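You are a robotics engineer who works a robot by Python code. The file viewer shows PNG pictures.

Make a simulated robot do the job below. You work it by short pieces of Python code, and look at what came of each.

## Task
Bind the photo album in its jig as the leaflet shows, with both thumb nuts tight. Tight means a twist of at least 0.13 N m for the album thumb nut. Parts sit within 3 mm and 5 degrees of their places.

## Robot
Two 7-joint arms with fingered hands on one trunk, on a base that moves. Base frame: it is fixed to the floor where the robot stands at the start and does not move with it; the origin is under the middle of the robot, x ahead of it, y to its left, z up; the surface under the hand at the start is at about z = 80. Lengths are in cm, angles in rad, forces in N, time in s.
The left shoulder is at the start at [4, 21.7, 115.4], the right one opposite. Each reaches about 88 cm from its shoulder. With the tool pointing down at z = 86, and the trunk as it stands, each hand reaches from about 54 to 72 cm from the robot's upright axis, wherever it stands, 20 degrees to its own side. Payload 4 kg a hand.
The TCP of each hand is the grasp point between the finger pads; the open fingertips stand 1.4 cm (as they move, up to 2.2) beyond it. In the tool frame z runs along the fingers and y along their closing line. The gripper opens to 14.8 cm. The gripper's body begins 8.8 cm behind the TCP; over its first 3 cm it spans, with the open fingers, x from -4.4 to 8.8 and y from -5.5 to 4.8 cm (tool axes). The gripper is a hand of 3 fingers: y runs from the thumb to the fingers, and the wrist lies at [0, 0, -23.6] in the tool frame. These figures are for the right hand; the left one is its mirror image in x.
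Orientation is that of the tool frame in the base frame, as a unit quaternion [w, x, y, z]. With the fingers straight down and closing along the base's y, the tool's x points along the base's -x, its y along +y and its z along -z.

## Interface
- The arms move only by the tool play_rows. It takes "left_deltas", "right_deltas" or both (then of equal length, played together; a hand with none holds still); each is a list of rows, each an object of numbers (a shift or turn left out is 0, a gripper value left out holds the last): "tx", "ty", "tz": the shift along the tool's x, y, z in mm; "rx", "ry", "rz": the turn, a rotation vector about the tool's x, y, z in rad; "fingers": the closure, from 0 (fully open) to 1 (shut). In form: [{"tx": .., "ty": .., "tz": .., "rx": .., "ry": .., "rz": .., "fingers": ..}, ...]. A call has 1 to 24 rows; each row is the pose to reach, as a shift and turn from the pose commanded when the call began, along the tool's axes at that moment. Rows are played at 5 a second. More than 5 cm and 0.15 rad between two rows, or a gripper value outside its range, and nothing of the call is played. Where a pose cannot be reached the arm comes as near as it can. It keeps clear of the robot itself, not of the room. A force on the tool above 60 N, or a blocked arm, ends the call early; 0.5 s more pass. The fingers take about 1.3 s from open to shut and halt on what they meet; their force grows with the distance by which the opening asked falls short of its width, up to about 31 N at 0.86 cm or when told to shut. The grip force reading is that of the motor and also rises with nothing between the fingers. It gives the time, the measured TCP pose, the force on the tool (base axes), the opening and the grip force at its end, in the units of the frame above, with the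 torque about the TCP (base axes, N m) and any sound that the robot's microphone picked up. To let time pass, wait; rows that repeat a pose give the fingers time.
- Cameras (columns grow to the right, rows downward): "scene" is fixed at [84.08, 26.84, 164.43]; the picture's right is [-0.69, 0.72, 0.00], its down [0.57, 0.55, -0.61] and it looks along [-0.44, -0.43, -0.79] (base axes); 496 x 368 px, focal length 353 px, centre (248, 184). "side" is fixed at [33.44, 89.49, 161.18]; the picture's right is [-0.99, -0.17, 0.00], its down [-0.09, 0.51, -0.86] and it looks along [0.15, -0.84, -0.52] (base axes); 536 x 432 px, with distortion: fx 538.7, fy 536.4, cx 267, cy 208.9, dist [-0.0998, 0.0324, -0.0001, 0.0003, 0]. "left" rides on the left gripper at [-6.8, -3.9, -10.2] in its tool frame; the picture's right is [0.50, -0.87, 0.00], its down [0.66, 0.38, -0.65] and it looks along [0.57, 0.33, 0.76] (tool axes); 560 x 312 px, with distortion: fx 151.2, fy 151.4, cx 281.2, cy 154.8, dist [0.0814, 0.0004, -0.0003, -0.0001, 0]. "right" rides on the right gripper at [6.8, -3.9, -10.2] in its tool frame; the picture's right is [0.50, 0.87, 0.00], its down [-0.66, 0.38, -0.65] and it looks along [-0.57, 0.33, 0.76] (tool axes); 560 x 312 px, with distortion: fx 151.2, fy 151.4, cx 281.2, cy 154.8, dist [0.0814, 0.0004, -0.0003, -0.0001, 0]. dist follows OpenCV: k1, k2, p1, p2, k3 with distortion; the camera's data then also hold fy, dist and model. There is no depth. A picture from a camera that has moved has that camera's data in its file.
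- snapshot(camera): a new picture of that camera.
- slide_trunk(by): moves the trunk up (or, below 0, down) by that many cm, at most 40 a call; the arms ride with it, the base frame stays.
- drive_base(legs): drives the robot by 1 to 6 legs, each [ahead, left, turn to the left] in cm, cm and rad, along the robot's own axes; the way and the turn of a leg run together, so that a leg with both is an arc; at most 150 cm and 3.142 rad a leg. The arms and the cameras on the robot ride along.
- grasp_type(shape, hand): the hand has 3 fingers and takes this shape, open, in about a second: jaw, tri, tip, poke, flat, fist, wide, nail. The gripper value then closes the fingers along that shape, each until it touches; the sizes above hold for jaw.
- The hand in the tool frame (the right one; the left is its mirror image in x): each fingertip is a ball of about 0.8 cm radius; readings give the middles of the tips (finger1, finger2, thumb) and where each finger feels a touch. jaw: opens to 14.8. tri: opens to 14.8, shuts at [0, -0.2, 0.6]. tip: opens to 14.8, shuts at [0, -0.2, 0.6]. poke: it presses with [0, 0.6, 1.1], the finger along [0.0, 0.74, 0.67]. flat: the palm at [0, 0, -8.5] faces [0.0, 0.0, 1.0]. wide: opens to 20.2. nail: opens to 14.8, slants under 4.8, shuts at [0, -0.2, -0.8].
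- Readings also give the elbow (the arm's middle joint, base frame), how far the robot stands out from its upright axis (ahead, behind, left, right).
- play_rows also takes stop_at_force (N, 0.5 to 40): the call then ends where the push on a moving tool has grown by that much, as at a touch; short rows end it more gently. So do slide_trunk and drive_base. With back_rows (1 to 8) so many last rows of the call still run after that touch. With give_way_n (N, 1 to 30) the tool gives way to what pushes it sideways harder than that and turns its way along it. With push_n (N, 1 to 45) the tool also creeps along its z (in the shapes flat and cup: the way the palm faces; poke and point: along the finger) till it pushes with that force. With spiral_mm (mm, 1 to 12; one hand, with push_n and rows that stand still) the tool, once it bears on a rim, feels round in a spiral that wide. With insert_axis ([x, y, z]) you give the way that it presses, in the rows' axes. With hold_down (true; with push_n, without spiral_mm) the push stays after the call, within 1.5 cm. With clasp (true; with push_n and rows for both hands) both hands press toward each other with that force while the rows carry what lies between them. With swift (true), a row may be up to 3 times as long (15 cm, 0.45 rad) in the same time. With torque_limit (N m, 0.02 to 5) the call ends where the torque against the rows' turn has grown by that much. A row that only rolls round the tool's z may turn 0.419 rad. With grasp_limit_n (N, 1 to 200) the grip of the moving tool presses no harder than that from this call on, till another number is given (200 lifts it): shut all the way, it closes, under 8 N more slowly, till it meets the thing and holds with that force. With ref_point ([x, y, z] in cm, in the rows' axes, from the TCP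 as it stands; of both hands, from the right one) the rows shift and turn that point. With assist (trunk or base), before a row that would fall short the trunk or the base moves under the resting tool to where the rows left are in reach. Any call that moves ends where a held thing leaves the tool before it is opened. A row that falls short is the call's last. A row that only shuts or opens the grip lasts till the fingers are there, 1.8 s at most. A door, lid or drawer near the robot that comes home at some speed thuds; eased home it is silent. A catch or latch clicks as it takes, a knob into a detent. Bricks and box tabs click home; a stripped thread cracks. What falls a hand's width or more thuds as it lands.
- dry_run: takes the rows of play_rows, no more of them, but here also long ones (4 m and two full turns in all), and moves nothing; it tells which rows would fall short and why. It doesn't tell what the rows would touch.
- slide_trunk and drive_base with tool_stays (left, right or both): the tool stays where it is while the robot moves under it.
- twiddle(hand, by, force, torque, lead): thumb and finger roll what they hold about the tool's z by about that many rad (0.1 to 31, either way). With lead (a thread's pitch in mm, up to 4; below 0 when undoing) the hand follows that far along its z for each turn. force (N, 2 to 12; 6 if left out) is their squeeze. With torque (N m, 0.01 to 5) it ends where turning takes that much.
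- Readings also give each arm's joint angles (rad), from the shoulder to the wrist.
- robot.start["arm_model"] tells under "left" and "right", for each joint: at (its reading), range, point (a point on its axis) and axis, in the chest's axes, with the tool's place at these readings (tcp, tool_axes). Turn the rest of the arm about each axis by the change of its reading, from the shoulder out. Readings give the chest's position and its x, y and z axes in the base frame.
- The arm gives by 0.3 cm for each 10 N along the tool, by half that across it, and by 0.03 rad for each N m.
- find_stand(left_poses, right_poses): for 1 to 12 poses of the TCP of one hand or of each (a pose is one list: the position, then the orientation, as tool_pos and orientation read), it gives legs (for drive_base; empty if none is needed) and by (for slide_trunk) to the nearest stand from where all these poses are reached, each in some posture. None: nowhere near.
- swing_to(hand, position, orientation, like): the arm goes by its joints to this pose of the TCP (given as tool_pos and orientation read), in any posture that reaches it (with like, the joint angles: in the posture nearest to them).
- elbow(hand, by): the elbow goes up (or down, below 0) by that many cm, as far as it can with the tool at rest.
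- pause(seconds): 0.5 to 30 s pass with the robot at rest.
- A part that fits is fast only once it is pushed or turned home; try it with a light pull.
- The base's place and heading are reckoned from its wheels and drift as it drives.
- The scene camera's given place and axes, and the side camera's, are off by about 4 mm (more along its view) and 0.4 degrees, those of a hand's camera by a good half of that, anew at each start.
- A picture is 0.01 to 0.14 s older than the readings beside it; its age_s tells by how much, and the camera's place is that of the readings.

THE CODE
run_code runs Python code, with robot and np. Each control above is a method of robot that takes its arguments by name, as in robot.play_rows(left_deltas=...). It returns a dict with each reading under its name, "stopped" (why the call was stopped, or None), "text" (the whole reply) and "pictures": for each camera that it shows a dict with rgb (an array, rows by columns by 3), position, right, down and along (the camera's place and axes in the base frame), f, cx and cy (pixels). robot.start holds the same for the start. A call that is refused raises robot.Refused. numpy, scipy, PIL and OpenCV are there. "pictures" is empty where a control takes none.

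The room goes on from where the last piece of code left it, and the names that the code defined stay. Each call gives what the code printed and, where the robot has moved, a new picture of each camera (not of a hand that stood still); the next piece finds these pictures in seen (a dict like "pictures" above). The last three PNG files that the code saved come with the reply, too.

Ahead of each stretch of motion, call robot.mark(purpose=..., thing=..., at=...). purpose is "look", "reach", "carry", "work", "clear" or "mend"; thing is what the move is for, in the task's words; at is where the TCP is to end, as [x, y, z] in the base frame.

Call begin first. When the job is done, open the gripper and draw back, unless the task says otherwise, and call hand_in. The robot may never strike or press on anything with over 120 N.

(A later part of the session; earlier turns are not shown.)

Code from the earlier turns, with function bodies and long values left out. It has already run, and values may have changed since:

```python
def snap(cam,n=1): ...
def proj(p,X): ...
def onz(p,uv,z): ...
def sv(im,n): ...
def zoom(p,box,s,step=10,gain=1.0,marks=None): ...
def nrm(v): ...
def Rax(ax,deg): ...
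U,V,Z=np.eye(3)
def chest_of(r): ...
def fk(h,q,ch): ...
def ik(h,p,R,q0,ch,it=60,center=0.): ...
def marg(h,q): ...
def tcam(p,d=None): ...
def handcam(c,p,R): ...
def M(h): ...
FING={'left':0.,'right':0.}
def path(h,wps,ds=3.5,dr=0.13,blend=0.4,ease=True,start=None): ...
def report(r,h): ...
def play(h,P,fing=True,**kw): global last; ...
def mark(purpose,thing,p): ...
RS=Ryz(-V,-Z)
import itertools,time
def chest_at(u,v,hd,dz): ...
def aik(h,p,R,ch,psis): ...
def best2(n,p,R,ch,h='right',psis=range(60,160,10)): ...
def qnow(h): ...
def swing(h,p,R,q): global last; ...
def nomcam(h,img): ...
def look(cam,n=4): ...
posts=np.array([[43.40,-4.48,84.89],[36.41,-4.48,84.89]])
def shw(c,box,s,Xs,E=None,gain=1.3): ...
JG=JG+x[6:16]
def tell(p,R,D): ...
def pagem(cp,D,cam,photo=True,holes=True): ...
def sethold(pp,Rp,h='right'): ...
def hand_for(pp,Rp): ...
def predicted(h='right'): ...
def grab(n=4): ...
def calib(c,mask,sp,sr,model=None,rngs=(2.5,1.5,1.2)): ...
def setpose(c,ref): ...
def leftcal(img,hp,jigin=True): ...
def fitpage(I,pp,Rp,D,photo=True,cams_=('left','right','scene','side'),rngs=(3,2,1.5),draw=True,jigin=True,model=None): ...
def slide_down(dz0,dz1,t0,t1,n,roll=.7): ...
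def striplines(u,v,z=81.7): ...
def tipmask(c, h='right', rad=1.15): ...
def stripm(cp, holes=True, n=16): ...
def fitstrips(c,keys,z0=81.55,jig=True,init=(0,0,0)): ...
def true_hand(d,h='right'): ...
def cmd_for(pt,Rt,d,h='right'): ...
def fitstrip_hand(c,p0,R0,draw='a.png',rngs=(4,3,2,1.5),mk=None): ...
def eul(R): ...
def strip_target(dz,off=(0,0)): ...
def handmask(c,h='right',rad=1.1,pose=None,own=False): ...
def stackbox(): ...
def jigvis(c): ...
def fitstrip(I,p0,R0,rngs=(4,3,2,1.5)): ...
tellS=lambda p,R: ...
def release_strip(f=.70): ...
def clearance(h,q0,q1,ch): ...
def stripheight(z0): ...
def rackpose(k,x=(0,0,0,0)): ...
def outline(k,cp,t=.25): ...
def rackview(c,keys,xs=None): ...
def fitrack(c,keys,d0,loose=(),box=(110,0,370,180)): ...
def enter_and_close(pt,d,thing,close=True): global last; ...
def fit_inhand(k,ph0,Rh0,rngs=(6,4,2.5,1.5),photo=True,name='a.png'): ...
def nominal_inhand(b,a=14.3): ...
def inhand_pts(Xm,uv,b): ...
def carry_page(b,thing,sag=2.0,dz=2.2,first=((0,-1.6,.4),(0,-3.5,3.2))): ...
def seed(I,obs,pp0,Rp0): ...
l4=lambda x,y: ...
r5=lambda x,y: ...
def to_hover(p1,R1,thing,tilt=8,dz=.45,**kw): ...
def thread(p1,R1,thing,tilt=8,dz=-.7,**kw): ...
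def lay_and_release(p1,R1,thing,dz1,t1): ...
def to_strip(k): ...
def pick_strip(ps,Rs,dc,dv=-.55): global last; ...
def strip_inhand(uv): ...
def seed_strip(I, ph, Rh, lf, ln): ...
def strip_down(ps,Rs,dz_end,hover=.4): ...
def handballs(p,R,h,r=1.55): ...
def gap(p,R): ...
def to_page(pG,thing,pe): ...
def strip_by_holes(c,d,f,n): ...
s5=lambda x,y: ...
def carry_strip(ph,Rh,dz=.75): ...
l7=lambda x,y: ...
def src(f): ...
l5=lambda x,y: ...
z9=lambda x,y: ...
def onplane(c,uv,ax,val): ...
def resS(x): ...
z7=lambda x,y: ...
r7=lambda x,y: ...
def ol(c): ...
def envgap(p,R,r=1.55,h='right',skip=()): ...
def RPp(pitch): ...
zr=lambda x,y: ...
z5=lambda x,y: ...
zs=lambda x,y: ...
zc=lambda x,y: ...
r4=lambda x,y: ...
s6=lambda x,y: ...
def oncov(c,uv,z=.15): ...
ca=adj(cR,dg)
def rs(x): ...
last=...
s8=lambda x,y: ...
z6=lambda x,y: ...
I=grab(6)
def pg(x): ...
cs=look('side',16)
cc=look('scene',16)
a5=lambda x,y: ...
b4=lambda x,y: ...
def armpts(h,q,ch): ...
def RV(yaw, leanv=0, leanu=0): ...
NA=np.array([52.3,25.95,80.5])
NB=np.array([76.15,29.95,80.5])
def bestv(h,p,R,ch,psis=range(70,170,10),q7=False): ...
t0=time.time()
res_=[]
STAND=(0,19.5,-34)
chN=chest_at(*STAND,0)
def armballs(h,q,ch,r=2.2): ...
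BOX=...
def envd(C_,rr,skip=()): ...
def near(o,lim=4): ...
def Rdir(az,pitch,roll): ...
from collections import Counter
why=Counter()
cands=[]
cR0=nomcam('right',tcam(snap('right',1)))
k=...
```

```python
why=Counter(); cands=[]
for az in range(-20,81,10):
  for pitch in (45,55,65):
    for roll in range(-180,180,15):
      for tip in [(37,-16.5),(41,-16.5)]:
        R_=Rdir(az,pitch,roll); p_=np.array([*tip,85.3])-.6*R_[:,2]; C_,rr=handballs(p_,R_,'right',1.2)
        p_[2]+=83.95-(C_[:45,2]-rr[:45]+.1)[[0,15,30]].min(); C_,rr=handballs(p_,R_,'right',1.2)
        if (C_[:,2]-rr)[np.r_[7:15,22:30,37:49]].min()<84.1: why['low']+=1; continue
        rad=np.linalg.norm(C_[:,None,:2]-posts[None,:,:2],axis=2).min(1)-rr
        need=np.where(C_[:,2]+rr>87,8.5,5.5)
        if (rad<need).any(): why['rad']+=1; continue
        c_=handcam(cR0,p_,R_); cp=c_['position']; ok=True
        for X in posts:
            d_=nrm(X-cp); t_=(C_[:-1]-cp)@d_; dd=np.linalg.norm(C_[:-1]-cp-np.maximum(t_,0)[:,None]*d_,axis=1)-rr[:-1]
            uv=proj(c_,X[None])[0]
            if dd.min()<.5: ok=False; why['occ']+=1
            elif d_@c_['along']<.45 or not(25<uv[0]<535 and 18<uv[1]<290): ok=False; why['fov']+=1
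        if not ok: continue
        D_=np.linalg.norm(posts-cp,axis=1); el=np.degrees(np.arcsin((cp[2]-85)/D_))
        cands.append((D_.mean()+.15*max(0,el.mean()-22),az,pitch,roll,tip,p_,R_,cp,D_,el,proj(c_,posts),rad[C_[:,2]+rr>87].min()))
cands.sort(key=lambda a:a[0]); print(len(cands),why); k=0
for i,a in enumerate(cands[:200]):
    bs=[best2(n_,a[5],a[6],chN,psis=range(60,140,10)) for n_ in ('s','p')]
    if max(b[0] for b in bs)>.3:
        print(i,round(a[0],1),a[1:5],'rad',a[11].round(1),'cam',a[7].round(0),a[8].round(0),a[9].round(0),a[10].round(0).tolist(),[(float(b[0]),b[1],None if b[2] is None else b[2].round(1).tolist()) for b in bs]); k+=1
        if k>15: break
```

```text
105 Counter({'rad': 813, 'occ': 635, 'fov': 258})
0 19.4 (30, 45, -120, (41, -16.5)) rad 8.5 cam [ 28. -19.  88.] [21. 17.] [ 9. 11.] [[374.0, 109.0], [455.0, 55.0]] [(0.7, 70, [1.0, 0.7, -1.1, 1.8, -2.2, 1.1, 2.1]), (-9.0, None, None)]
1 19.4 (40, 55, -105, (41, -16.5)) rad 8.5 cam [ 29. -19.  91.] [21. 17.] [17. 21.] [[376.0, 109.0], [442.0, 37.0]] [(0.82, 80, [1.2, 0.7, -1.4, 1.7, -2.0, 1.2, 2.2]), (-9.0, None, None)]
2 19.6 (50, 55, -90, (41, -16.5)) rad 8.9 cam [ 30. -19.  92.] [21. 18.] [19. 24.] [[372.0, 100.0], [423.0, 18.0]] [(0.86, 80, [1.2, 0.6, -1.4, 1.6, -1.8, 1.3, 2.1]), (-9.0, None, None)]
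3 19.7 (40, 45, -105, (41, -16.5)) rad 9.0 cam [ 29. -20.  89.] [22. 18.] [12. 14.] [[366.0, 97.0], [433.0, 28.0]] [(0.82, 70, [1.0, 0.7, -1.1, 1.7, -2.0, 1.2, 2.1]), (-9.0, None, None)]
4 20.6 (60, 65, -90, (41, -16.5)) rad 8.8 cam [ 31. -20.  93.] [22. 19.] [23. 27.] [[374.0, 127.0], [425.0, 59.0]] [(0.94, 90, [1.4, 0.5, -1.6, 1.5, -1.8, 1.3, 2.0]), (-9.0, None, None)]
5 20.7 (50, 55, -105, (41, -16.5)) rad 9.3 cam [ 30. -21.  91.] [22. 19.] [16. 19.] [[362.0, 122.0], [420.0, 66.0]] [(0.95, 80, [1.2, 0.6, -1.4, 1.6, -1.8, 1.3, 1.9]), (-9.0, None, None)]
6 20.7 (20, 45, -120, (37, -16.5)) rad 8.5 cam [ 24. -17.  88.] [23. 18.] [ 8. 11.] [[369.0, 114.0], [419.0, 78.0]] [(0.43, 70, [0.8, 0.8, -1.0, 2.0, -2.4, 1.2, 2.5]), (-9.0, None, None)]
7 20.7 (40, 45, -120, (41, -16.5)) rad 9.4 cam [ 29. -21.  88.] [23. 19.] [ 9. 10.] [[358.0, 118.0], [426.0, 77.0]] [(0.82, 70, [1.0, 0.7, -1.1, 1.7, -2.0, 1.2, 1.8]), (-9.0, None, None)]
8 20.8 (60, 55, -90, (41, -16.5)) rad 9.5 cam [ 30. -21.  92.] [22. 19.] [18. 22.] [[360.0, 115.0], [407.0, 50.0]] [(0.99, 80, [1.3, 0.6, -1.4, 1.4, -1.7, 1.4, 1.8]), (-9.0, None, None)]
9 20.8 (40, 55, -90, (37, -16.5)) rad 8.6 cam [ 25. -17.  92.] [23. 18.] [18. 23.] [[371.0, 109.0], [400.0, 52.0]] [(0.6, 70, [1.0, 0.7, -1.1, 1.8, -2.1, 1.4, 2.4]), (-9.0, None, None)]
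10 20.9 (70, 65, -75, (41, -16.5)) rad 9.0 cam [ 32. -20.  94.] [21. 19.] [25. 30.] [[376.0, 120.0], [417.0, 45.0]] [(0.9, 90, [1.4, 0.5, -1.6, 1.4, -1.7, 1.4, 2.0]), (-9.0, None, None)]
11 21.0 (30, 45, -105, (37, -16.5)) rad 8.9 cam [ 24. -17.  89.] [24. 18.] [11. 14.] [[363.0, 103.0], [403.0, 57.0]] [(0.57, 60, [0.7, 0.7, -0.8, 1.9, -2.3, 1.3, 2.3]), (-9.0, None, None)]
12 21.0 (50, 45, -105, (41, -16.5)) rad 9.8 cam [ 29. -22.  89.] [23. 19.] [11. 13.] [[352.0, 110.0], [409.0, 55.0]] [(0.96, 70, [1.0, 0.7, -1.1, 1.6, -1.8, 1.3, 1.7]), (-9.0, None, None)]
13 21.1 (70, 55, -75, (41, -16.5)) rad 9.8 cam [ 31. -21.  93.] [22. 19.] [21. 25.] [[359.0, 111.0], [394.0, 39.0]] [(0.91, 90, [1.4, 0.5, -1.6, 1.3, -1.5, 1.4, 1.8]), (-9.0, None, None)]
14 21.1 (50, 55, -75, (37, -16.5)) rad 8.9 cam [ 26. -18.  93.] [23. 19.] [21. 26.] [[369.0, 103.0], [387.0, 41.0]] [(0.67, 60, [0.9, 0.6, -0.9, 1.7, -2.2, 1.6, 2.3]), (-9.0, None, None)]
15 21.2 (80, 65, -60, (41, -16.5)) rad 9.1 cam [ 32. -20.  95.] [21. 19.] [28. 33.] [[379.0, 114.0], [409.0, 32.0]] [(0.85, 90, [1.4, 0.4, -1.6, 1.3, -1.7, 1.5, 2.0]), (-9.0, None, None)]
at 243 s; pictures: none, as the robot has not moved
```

```python
sv(np.hstack([zoom(ca,(312,80,336,104),24,gain=1.3),zoom(cs,(210,296,234,320),24,gain=1.5)]),'a.png')
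print('nut A dist',np.linalg.norm(ca['position']-NA).round(1),'elev',np.degrees(np.arcsin((ca['position'][2]-80.5)/np.linalg.norm(ca['position']-NA))).round(1))
ch0=chest_of(last); print(ch0[0].round(2),eul(ch0[1]))
pA1=np.array([52.3,25.95,94.]); RA=RV(20)
b=bestv('left',pA1,RA,chN,range(80,125,5),q7=True); print(b); qA1=b[2]
q0=qnow('left'); BR=armballs('right',qnow('right'),ch0,2.6)
for t in np.linspace(0,1,11):
    q=q0+(qA1-q0)*t; pp_,RR,_,_=fk('left',q,ch0); B=armballs('left',q,ch0,1.3)
    print(pp_.round(1),RR[:,2].round(2),near(envd(*B),6))
# the drive
b0=np.array([*ch0[0][:2],np.arctan2(ch0[1][1,0],ch0[1][0,0])]); b1=np.array([STAND[0],STAND[1],np.radians(STAND[2])]); dth=b1[2]-b0[2]
Vm=lambda a:np.array([[np.sin(a)/a,-(1-np.cos(a))/a],[(1-np.cos(a))/a,np.sin(a)/a]]); R2_=lambda a:np.array([[np.cos(a),-np.sin(a)],[np.sin(a),np.cos(a)]])
leg=np.r_[np.linalg.solve(Vm(dth),R2_(-b0[2])@(b1[:2]-b0[:2])),dth]; print('leg',leg.round(3))
for t in np.linspace(.01,1,9):
    xy=b0[:2]+R2_(b0[2])@Vm(dth*t)@(leg[:2]*t); ch=chest_at(*xy,np.degrees(b0[2]+dth*t),0)
    print(xy.round(1),'L',fk('left',qA1,ch)[0].round(0),near(envd(*armballs('left',qA1,ch,8.2)),8),'R',fk('right',qnow('right'),ch)[0].round(0),near(envd(*armballs('right',qnow('right'),ch,2.9)),8))
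```

```text
nut A dist 40.8 elev 28.6
[-10.62  -3.68 115.37] [ 0.1  0.2 12.2]
(0.43, 100, array([ 1.991,  1.146, -2.035,  2.083, -1.981,  1.712,  0.258]), array([ 46.884,  53.109, 121.266]))
[26.8 -5.2 84.2] [ 0.22 -0.75 -0.62] {'album': 4.4, 'posts': 5.9, 'jig': 4.6, 'table': 2.5}
[28.9  0.2 83.3] [ 0.26 -0.64 -0.72] {'album': 3.7, 'jig': 2.5, 'rack': 5.1, 'table': 1.2}
[30.5  5.8 83.1] [ 0.29 -0.52 -0.8 ] {'jig': 5.7, 'rack': 2.9, 'table': 1.1}
[31.5 11.4 83.4] [ 0.31 -0.4  -0.86] {'rack': 2.3, 'table': 1.6}
[31.7 16.8 84.3] [ 0.3  -0.29 -0.91] {'rack': 2.6, 'table': 2.5}
[31.3 21.9 85.6] [ 0.28 -0.19 -0.94] {'rack': 5.5, 'table': 3.9}
[30.2 26.5 87.1] [ 0.24 -0.1  -0.97] {'table': 5.5}
[28.5 30.6 88.8] [ 0.19 -0.04 -0.98] {}
[26.2 34.  90.5] [ 0.13  0.   -0.99] {}
[23.7 36.6 92.3] [ 0.06  0.01 -1.  ] {}
[20.8 38.5 94. ] [-0.  0. -1.] {}
leg [ 6.212 25.448 -0.806]
[-10.6  -3.4] L [21. 39. 94.] {'dark': 5.4} R [ 40. -23.  92.] {'album': 6.0}
[-10.3  -0.2] L [26. 38. 94.] {'dark': 4.7} R [ 38. -25.  92.] {'album': 6.8}
[-9.7  3. ] L [30. 38. 94.] {'dark': 6.1} R [ 36. -26.  92.] {'album': 7.6}
[-8.8  6.1] L [34. 37. 94.] {'dark': 2.6} R [ 34. -27.  92.] {}
[-7.6  9.1] L [38. 35. 94.] {'dark': -0.7} R [ 32. -29.  92.] {}
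[-6.1 12. ] L [42. 34. 94.] {'dark': 0.6} R [ 29. -29.  92.] {}
[-4.3 14.7] L [46. 31. 94.] {'dark': 2.4} R [ 27. -30.  92.] {}
[-2.3 17.2] L [49. 29. 94.] {'dark': 4.9} R [ 24. -30.  92.] {}
[-0.  19.5] L [52. 26. 94.] {} R [ 22. -30.  92.] {}
at 243 s; pictures: a.png
```

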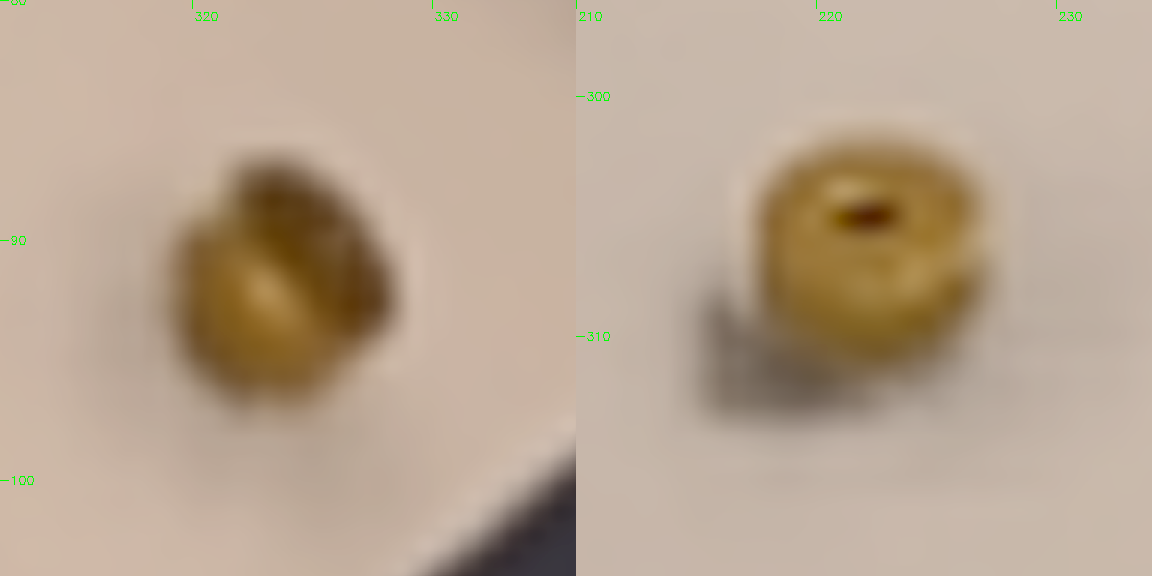

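```python
s4_=lambda x,y:(x/4,180+y/4)
Xb=onz(cs,s4_(936,882),79.8); print('dark front right bottom',Xb.round(1),'top',onplane(cs,s4_(920,695),1,Xb[1]+.3).round(1),onplane(cs,s4_(714,584),1,Xb[1]+.3).round(1),'stud',onplane(cs,s4_(799,618),1,Xb[1]+1.4).round(1))
BOX['dark']=([Xb[0]-.5,Xb[1]-.5,79],[Xb[0]+12.5,Xb[1]+21,93.5])
pA1=np.array([52.3,25.95,96.]); RA=RV(105)
b=bestv('left',pA1,RA,chN,range(80,125,5),q7=True); print(b); qA1=b[2]
pl,Rl=M('left'); p1_=pl+[-1,3,8]; q1_,e=ik('left',p1_,Rl,q0,ch0); print(q1_.round(2),e)
for t in np.linspace(0,1,9):
    q=q1_+(qA1-q1_)*t; pp_,RR,_,_=fk('left',q,ch0); B=armballs('left',q,ch0,1.3)
    print(pp_.round(1),RR[:,2].round(2),near(envd(*B),7))
for t in np.linspace(.01,1,9):
    xy=b0[:2]+R2_(b0[2])@Vm(dth*t)@(leg[:2]*t); ch=chest_at(*xy,np.degrees(b0[2]+dth*t),0)
    print(xy.round(1),'L',fk('left',qA1,ch)[0].round(0),near(envd(*armballs('left',qA1,ch,1.3)),10))
print(near(envd(*armballs('left',qA1,chN,8.2)),10))
```

```text
dark front right bottom [34.8 44.6 79.8] top [34.9 44.9 92.3] [46.8 44.9 92.3] stud [40.6 46.  94.5]
(0.44, 80, array([ 1.431,  1.16 , -1.249,  2.076, -2.309,  2.214,  1.503]), array([ 47.517,  52.89 , 113.902]))
[ 1.41  0.59 -1.72  2.25 -2.26  0.69 -0.88] 1.200120340278638e-05
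[26.  -2.3 92. ] [ 0.22 -0.75 -0.62] {}
[29.1  3.1 91.1] [ 0.3  -0.63 -0.71] {}
[31.1  9.  90.7] [ 0.35 -0.5  -0.79] {}
[31.9 15.  90.6] [ 0.37 -0.36 -0.86] {}
[31.6 21.  91. ] [ 0.34 -0.23 -0.91] {}
[30.1 26.5 91.7] [ 0.28 -0.13 -0.95] {}
[27.7 31.4 92.8] [ 0.2  -0.05 -0.98] {}
[24.5 35.5 94.2] [ 0.1  -0.   -0.99] {}
[20.8 38.6 96. ] [-0.  0. -1.] {}
[-10.6  -3.4] L [21. 39. 96.] {}
[-10.3  -0.2] L [26. 38. 96.] {'dark': 8.8}
[-9.7  3. ] L [30. 38. 96.] {'dark': 5.6}
[-8.8  6.1] L [34. 37. 96.] {'dark': 5.1}
[-7.6  9.1] L [38. 35. 96.] {'dark': 6.3}
[-6.1 12. ] L [42. 34. 96.] {'dark': 7.8}
[-4.3 14.7] L [46. 31. 96.] {'dark': 9.8}
[-2.3 17.2] L [49. 29. 96.] {}
[-0.  19.5] L [52. 26. 96.] {}
{}
at 243 s; pictures: none, as the robot has not moved
```

```python
qA1=bestv('left',pA1,RA,chN,[95],q7=True)[2]; print(qA1.round(2))
thing='the first thumb nut'
mark('reach',thing,pA1)
r=play('left',path('left',[(p1_,Rl)],ds=3))
pp_,RR,_,_=fk('left',qA1,chest_of(last))
swing('left',pp_,RR,qA1)
last=robot.drive_base(legs=[[float(a) for a in leg]]); report(last,'left'); report(last,'right'); print(last['text'].split('trunk travel')[1])
ch=chest_of(last); print(ch[0].round(2),eul(ch[1]))
```

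```text
[ 1.93  1.16 -1.88  2.08 -2.02  1.85  1.68]
left t 244.7 stopped None p [26.05 -2.33 91.8 ] F [-0.2 -0.3  0.5] T [-0.03  0.01 -0.02] w 1.12 grip 0.1 q [1.403, 0.6, -1.7, 2.271, -2.264, 0.712, -0.883]
    left joints allow a turn about the tool's z of : [2.967, -5.061]
   err [ 0.01 -0.04 -0.16] [0.25 0.11 0.05]
left t 248.4 stopped None p [20.83 38.55 95.89] F [ 0.2  0.7 -0.5] T [-0.01  0.02  0.  ] w 1.12 grip 0.2 q [1.955, 1.173, -1.902, 2.089, -2.012, 1.836, 1.684]
left t 251.1 stopped None p [52.18 25.34 96.1 ] F [-0.3  0.3 -0.4] T [ 0.04 -0.01 -0.01] w 1.12 grip 0.1 q [1.955, 1.173, -1.902, 2.091, -2.012, 1.838, 1.682]
right t 251.1 stopped None p [ 21.09 -30.8   91.72] F [-0.4 -0.1  0.6] T [-0.02 -0.02  0.  ] w 4.17 grip 0.0 q [1.585, 1.089, -2.292, 1.318, -2.51, -1.541, 1.361]
 left (down, up): [-32.4, 18.1]
robot x, y, heading: [8.18, 17.83, -1.037]
stands out: [55.4, 27.6, 61.4, 60.7]
chest position: [8.2, 17.85, 115.3]
chest axes: [[0.5076, -0.8616, -0.0034], [0.8616, 0.5076, 0.0011], [0.0007, -0.0035, 1.0]]
[ -0.03  19.64 115.3 ] [  0.1   0.2 -34.7]
at 251 s; pictures: scene, right, left, side
```

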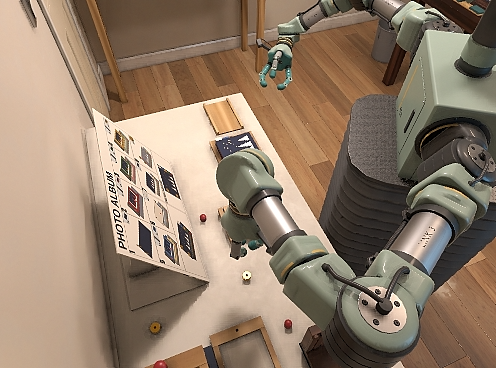

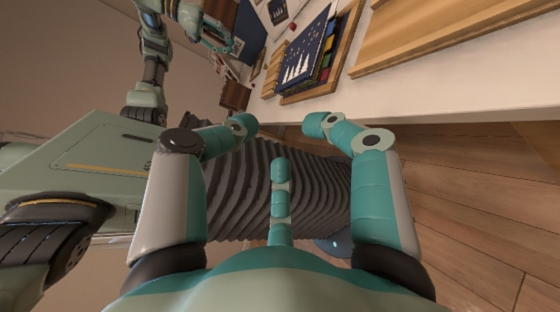

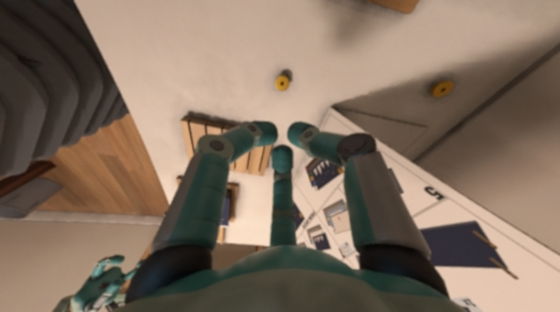

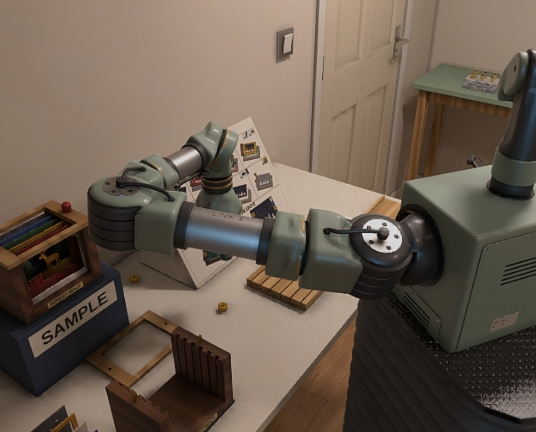

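```python
last=robot.grasp_type(shape='tip',hand='left'); FING['left']=0.; report(last,'left'); print(last['left_fingertips'],last['left_shape'])
cL=look('left',8); cR=look('right',8)
KPs=np.array([[52.26,25.98,81.0],[76.21,29.96,80.8],[61.57,23.97,80.0],[80.73,23.83,79.8]])
sv(shw(cL,(170,40,470,190),4,[KPs],gain=1.2),'a.png')
JP=np.array([[JG[5],JG[7],JG[9]],[JG[5],JG[8],JG[9]],[JG[6],JG[8],JG[9]],*posts,[34.1,-3.09,83.93],[34.1,-18.34,83.93],[45.7,-18.34,83.93]])
sv(shw(cR,(260,0,380,115),9,[JP],gain=1.3),'b.png')
print(proj(cL,KPs).round(1)); print(proj(cR,JP).round(1))
```

```text
left t 252.0 stopped None p [52.32 25.59 96.04] F [-1.2  0.4  0. ] T [ 0.02 -0.06  0.02] w 14.02 grip 0.0 q [1.955, 1.171, -1.902, 2.089, -2.012, 1.836, 1.682]
[[-7.04, 4.02, 0.73], [7.03, 3.95, 0.58], [0.06, -8.12, 0.63]] tip
[[281.8  85.1]
 [438.5  93.7]
 [329.4 108.4]
 [423.8 129.9]]
[[280.3 104.2]
 [332.9  89. ]
 [366.5 -10.7]
 [284.2  52.3]
 [276.   81.4]
 [274.5  93.3]
 [309.6  76.9]
 [332.5   2.6]]
at 252 s; pictures: scene, left, side, a.png, b.png
```

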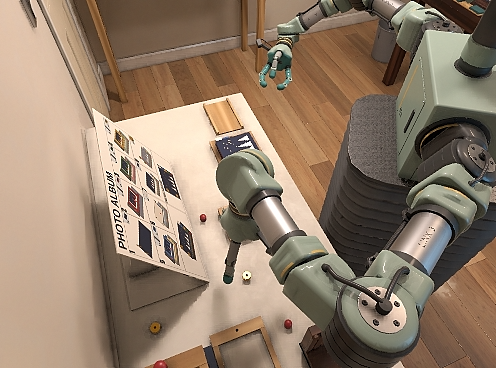

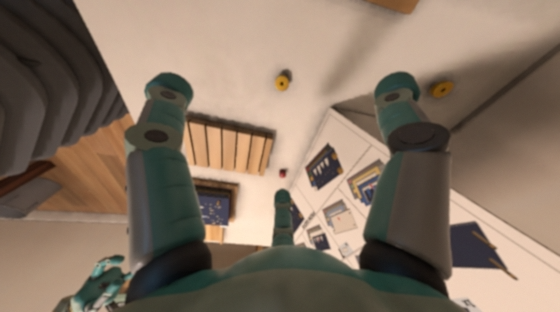

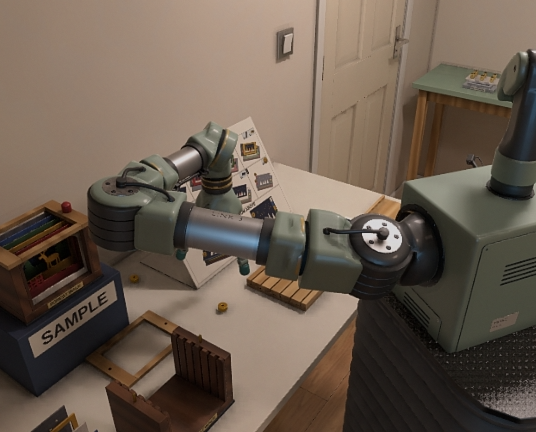

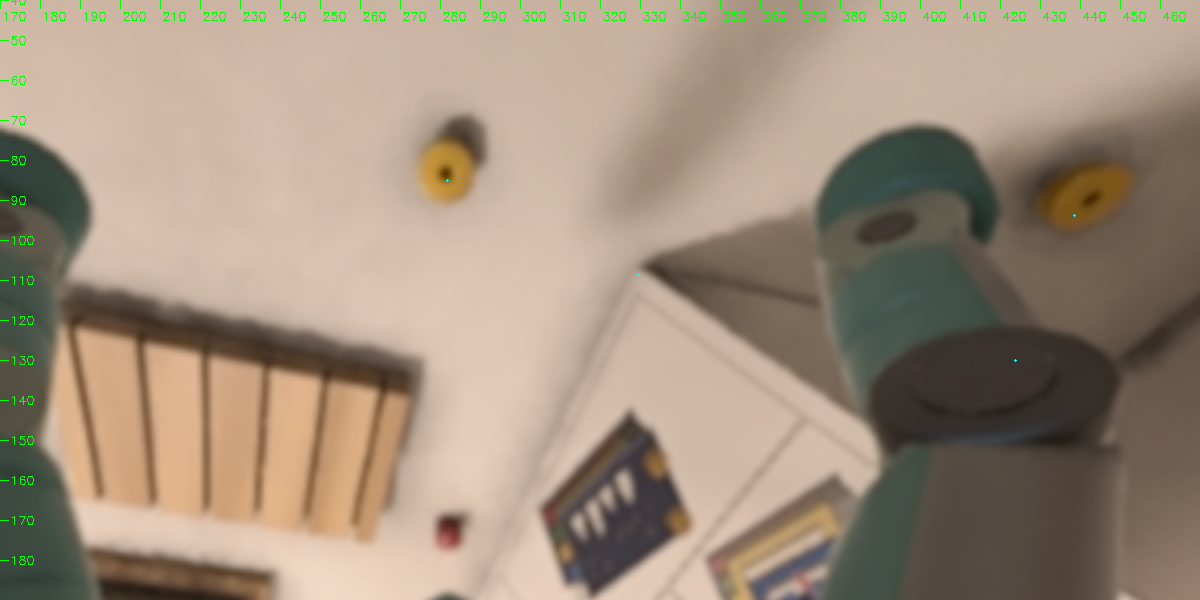

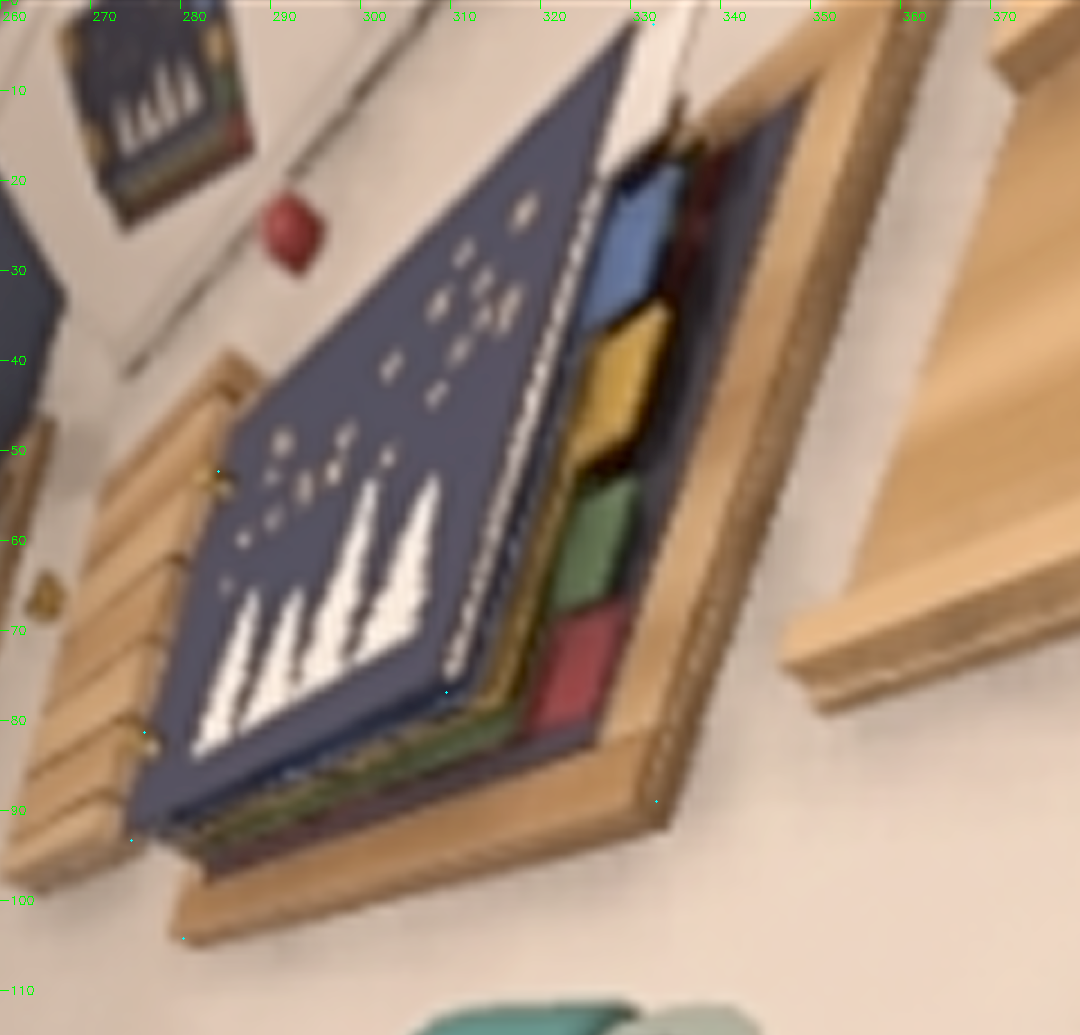

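```python
XA=onz(cL,(281.5,83.2),81.0); print('nut A (reported frame)',XA.round(2),'nut B',onz(cL,(442.7,89.6),81.0).round(2))
pH=np.array([XA[0],XA[1],84.6])
mark('reach',thing,pH)
P=path('left',[(pH+[0,0,3],RA,.66),(pH,RA,.77)],ds=1.3)
r=play('left',P); print(last['left_fingertips'])
cL=look('left',8); sv(zoom(cL,(230,70,335,175),10,gain=1.3),'a.png')
```

```text
nut A (reported frame) [52.15 26.23 81.  ] nut B [76.04 30.58 81.  ]
left t 254.9 stopped None p [52.2  26.09 84.44] F [0.  0.4 0.4] T [ 0.01  0.04 -0.01] w 3.22 grip 0.1 q [1.655, 1.178, -1.932, 2.087, -2.15, 1.557, 1.852]
    left joints allow a turn about the tool's z of : [4.887, -1.222]
   err [ 0.05 -0.14 -0.16] [ 0.07 -0.25  0.04]
[[-2.1, 1.25, 0.58], [2.11, 1.32, 0.58], [-0.08, -2.53, 0.54]]
at 255 s; pictures: scene, left, side, a.png
```

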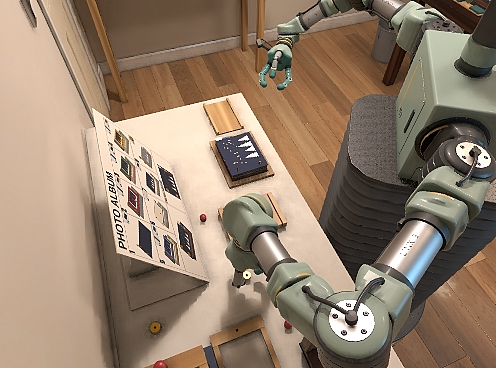

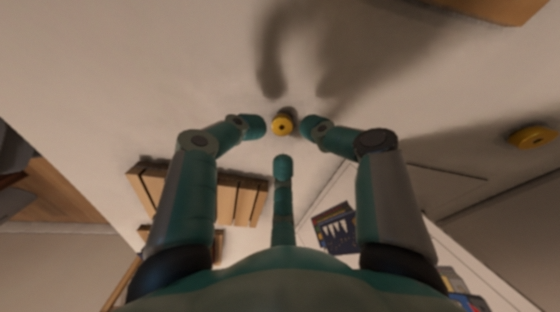

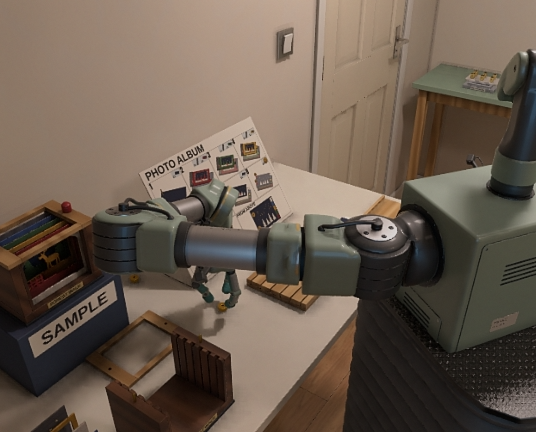

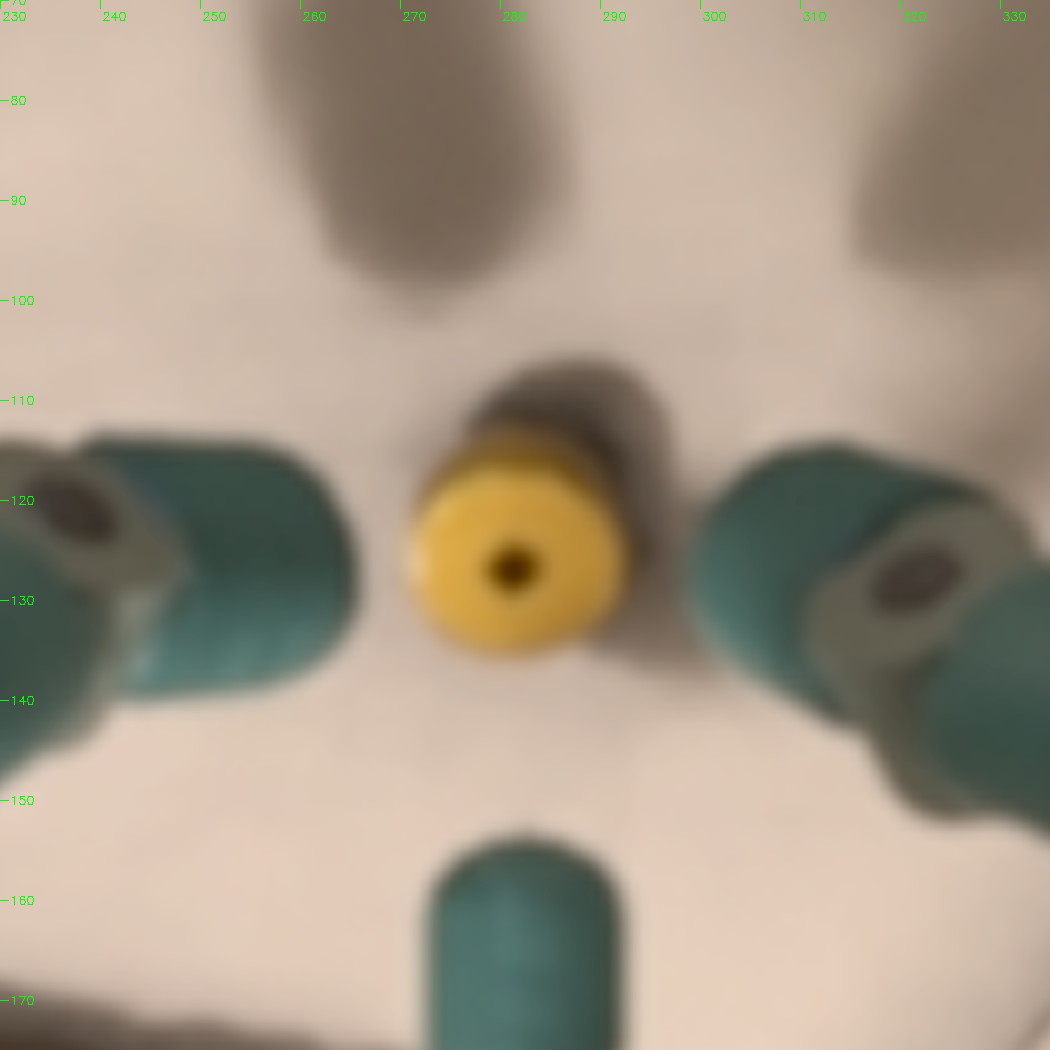

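```python
pl,Rl=M('left')
for z_ in (80.8,81.0,81.2):
    c0=onz(cL,(281.4,126.9),z_); pts_=[onz(cL,uv_,z_) for uv_ in [(270.8,126),(292.5,126),(281.5,116.7),(281,135.9)]]
    print(z_,c0.round(2),'rel TCP',(c0-pl).round(2),[np.linalg.norm(p_-c0).round(2) for p_ in pts_])
    e=nrm(np.r_[(cL['position']-c0)[:2],0]); print('   side bottom px for h',[(h_,proj(cL,(c0+1.1*e-[0,0,h_])[None])[0,1].round(1)) for h_ in (.6,.8,1.0,1.2,1.4)])
print('tips px',proj(cL,np.array(last['left_fingertips'])@Rl.T+pl).round(1).tolist())
cc=look('scene',8); cs=look('side',8)
T_=np.array(last['left_fingertips'])@Rl.T+pl
sv(np.hstack([shw(cs,(195,280,245,320),14,[T_]),shw(cc,(222,255,272,295),14,[T_])]),'a.png')
```

```text
80.8 [52.32 25.81 80.8 ] rel TCP [ 0.11 -0.27 -3.64] [np.float64(1.1), np.float64(1.15), np.float64(1.14), np.float64(1.11)]
   side bottom px for h [(0.6, np.float64(114.3)), (0.8, np.float64(113.4)), (1.0, np.float64(112.6)), (1.2, np.float64(111.7)), (1.4, np.float64(110.9))]
81.0 [52.28 25.93 81.  ] rel TCP [ 0.08 -0.16 -3.44] [np.float64(1.09), np.float64(1.14), np.float64(1.13), np.float64(1.1)]
   side bottom px for h [(0.6, np.float64(114.1)), (0.8, np.float64(113.2)), (1.0, np.float64(112.3)), (1.2, np.float64(111.5)), (1.4, np.float64(110.6))]
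81.2 [52.25 26.04 81.2 ] rel TCP [ 0.05 -0.05 -3.24] [np.float64(1.07), np.float64(1.12), np.float64(1.11), np.float64(1.08)]
   side bottom px for h [(0.6, np.float64(113.9)), (0.8, np.float64(113.0)), (1.0, np.float64(112.1)), (1.2, np.float64(111.2)), (1.4, np.float64(110.4))]
tips px [[255.3, 130.1], [280.2, 162.5], [307.6, 129.0]]
at 255 s; pictures: a.png
```

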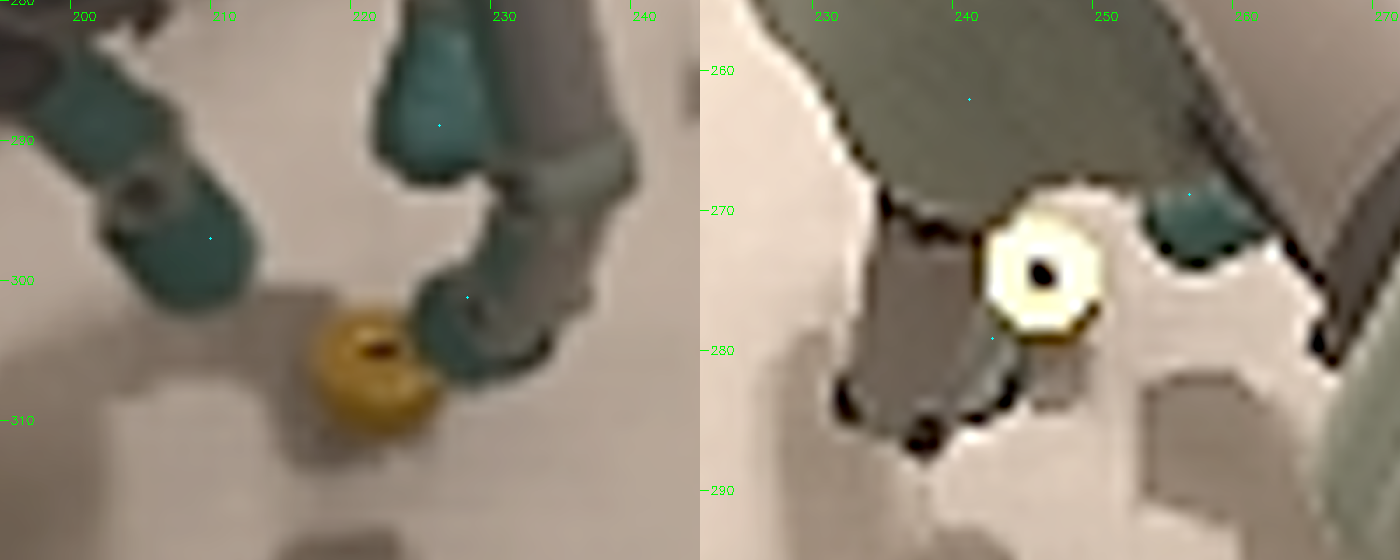

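```python
pG=np.array([pl[0]+.05,pl[1]-.05,81.55]); RG=Rax(Z,0)@RA
mark('reach',thing,pG)
r=play('left',path('left',[(pG,RG,.79)],ds=.55),stop_at_force=2.5); print(last['left_fingertips'])
cL=look('left',5); cs=look('side',8); pl,Rl=M('left'); T_=np.array(last['left_fingertips'])@Rl.T+pl
sv(np.hstack([zoom(cL,(245,105,320,180),9,gain=1.3),shw(cs,(200,285,245,330),15,[T_])]),'a.png')
```

```text
left t 256.8 stopped None p [52.24 25.98 81.65] F [-0.4  0.5  0. ] T [ 0.    0.   -0.01] w 3.11 grip 0.1 q [1.593, 1.157, -1.96, 2.059, -2.173, 1.473, 1.895]
    left joints allow a turn about the tool's z of : [5.061, -1.222]
   err [-0.01 -0.05  0.1 ] [ 0.07 -0.25  0.04]
[[-1.97, 1.23, 0.59], [2.11, 1.32, 0.58], [-0.01, -2.27, 0.58]]
at 257 s; pictures: scene, left, side, a.png
```

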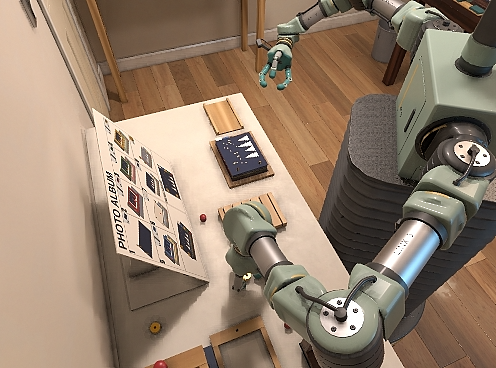

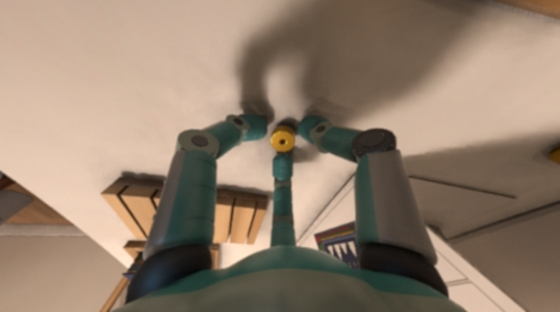

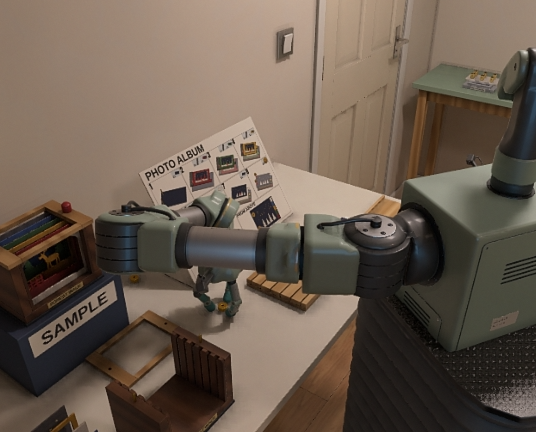

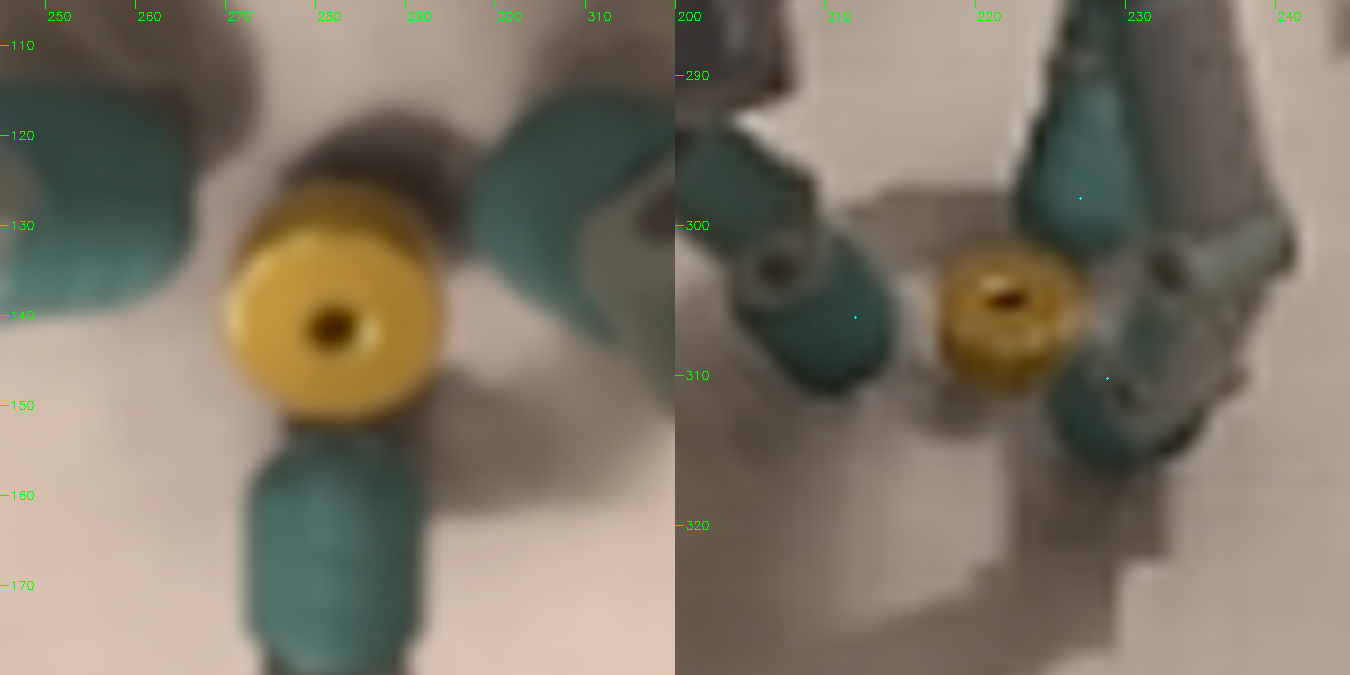

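```python
last=robot.play_rows(left_deltas=[{'fingers':1.0}],grasp_limit_n=12); FING['left']=1.; report(last,'left'); print(last['left_fingertips'])
a=zoom(look('left',3),(245,105,320,180),9,gain=1.3)
tt=last.get('left_touch')
if tt and all(t is not None for t in tt):
    p0,R0=M('left'); mark('carry',thing,p0+[0,-1,5])
    play('left',path('left',[(p0+[0,0,2],R0),(p0+[0,-1,5],R0)],ds=1.1)); print(last['left_fingertips'])
sv(np.hstack([a,zoom(look('left',3),(245,105,320,180),9,gain=1.3)]),'a.png')
```

```text
left t 258.0 stopped None p [52.25 25.99 81.63] F [ 0.7 -0.6  0.7] T [-0.   -0.01 -0.02] w 1.72 grip 11.8 q [1.593, 1.157, -1.96, 2.059, -2.175, 1.473, 1.897]
    left_mean force : [0.13, 0.21, 0.05]
    left_touch : [[-0.94, 0.64, 0.52], [0.79, 0.65, 0.52], [-0.18, -0.83, 0.47]]
    right_mean force : [-0.08, 0.01, 0.15]
    left joints allow a turn about the tool's z of : [5.061, -1.222]
[[-1.48, 0.88, 0.66], [1.25, 0.73, 0.48], [-0.01, -1.46, 0.48]]
left t 259.7 stopped None p [52.36 24.97 86.67] F [ 0.6 -0.4 -0.6] T [ 0.03 -0.01  0.03] w 1.72 grip 12.0 q [1.698, 1.155, -1.916, 2.087, -2.124, 1.606, 1.843]
    left_touch : [[-1.05, 0.61, 0.51], [0.83, 0.54, 0.49], [-0.08, -0.96, 0.5]]
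    left joints allow a turn about the tool's z of : [4.887, -1.222]
   err [ 0.11 -0.02  0.04] [0. 0. 0.]
[[-1.48, 0.88, 0.66], [1.3, 0.73, 0.41], [-0.01, -1.46, 0.48]]
at 260 s; pictures: scene, left, side, a.png
```

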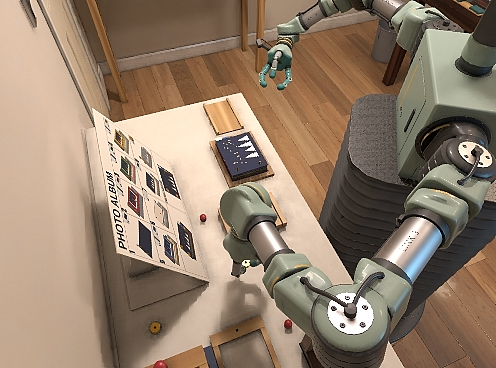

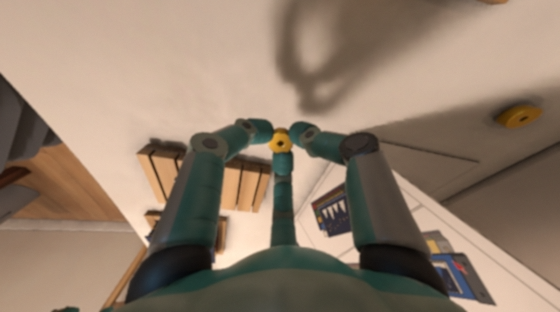

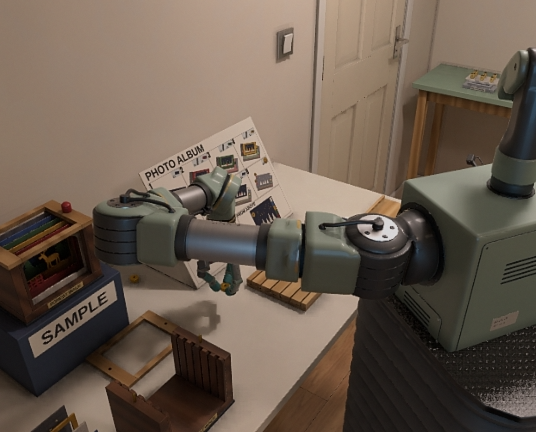

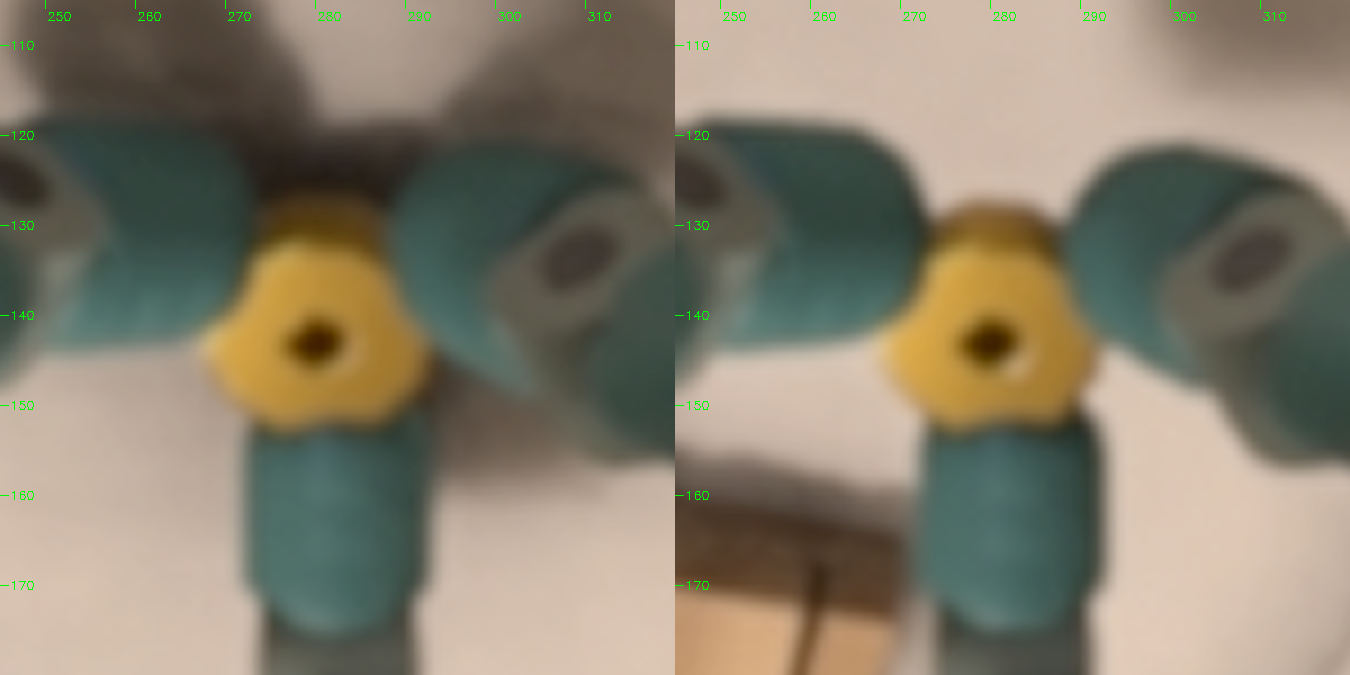

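```python
ch=chest_of(last)
RSt=Rdir(50,50,-105); pSt=np.array([41,-16.0,85.3])-.6*RSt[:,2]; C_,rr=handballs(pSt,RSt,'right',1.2); pSt[2]+=83.95-(C_[:45,2]-rr[:45]+.1)[[0,15,30]].min(); print(pSt.round(2))
pSt1=pSt+[-1,-1.5,6.5]
for ps in (70,80,90,100):
    b=best2('s',pSt1,RSt,ch,psis=[ps]); print(b)
b=best2('s',pSt1,RSt,ch,psis=[85]); qR1=b[2]; q0=qnow('right'); BLn=armballs('left',qnow('left'),ch)
for t in np.linspace(0,1,13):
    q=q0+(qR1-q0)*t; pp_,RR,_,_=fk('right',q,ch); B=armballs('right',q,ch,2.9)
    print(pp_.round(1),RR[:,2].round(2),near(envd(*B),7))
```

```text
[ 40.75 -16.3   86.  ]
(np.float64(0.91), 70, array([ 1.189,  0.665, -1.114,  1.608, -1.864,  1.447,  1.797]), array([  2.768, -32.984, 105.513]))
(np.float64(0.91), 80, array([ 1.321,  0.702, -1.334,  1.608, -1.687,  1.276,  1.83 ]), array([  2.492, -33.934, 108.946]))
(np.float64(0.86), 90, array([ 1.464,  0.716, -1.563,  1.608, -1.503,  1.113,  1.834]), array([  2.593, -34.401, 112.486]))
(np.float64(0.71), 100, array([ 1.607,  0.704, -1.792,  1.608, -1.303,  0.961,  1.803]), array([  3.07 , -34.371, 116.027]))
[ 21.  -30.4  91.9] [ 0.59  0.78 -0.2 ] {}
[ 27.2 -32.1  94.2] [ 0.74  0.66 -0.14] {}
[ 32.5 -34.1  96.1] [ 0.85  0.52 -0.1 ] {}
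[ 36.8 -36.1  97.5] [ 0.93  0.37 -0.08] {}
[ 40.2 -37.7  98.1] [ 0.97  0.23 -0.09] {}
[ 42.8 -38.8  97.9] [ 0.98  0.12 -0.15] {}
[ 44.6 -39.   97. ] [ 0.97  0.04 -0.24] {}
[ 45.7 -38.   95.5] [ 0.94  0.01 -0.35] {}
[ 46.1 -35.8  93.9] [ 0.88  0.02 -0.47] {}
[ 45.7 -32.4  92.5] [ 0.8   0.09 -0.59] {}
[ 44.6 -28.1  91.6] [ 0.7   0.2  -0.68] {}
[ 42.6 -23.   91.5] [ 0.57  0.34 -0.75] {'album': 5.8}
[ 39.8 -17.8  92.5] [ 0.41  0.49 -0.77] {'album': 5.3}
at 260 s; pictures: none, as the robot has not moved
```

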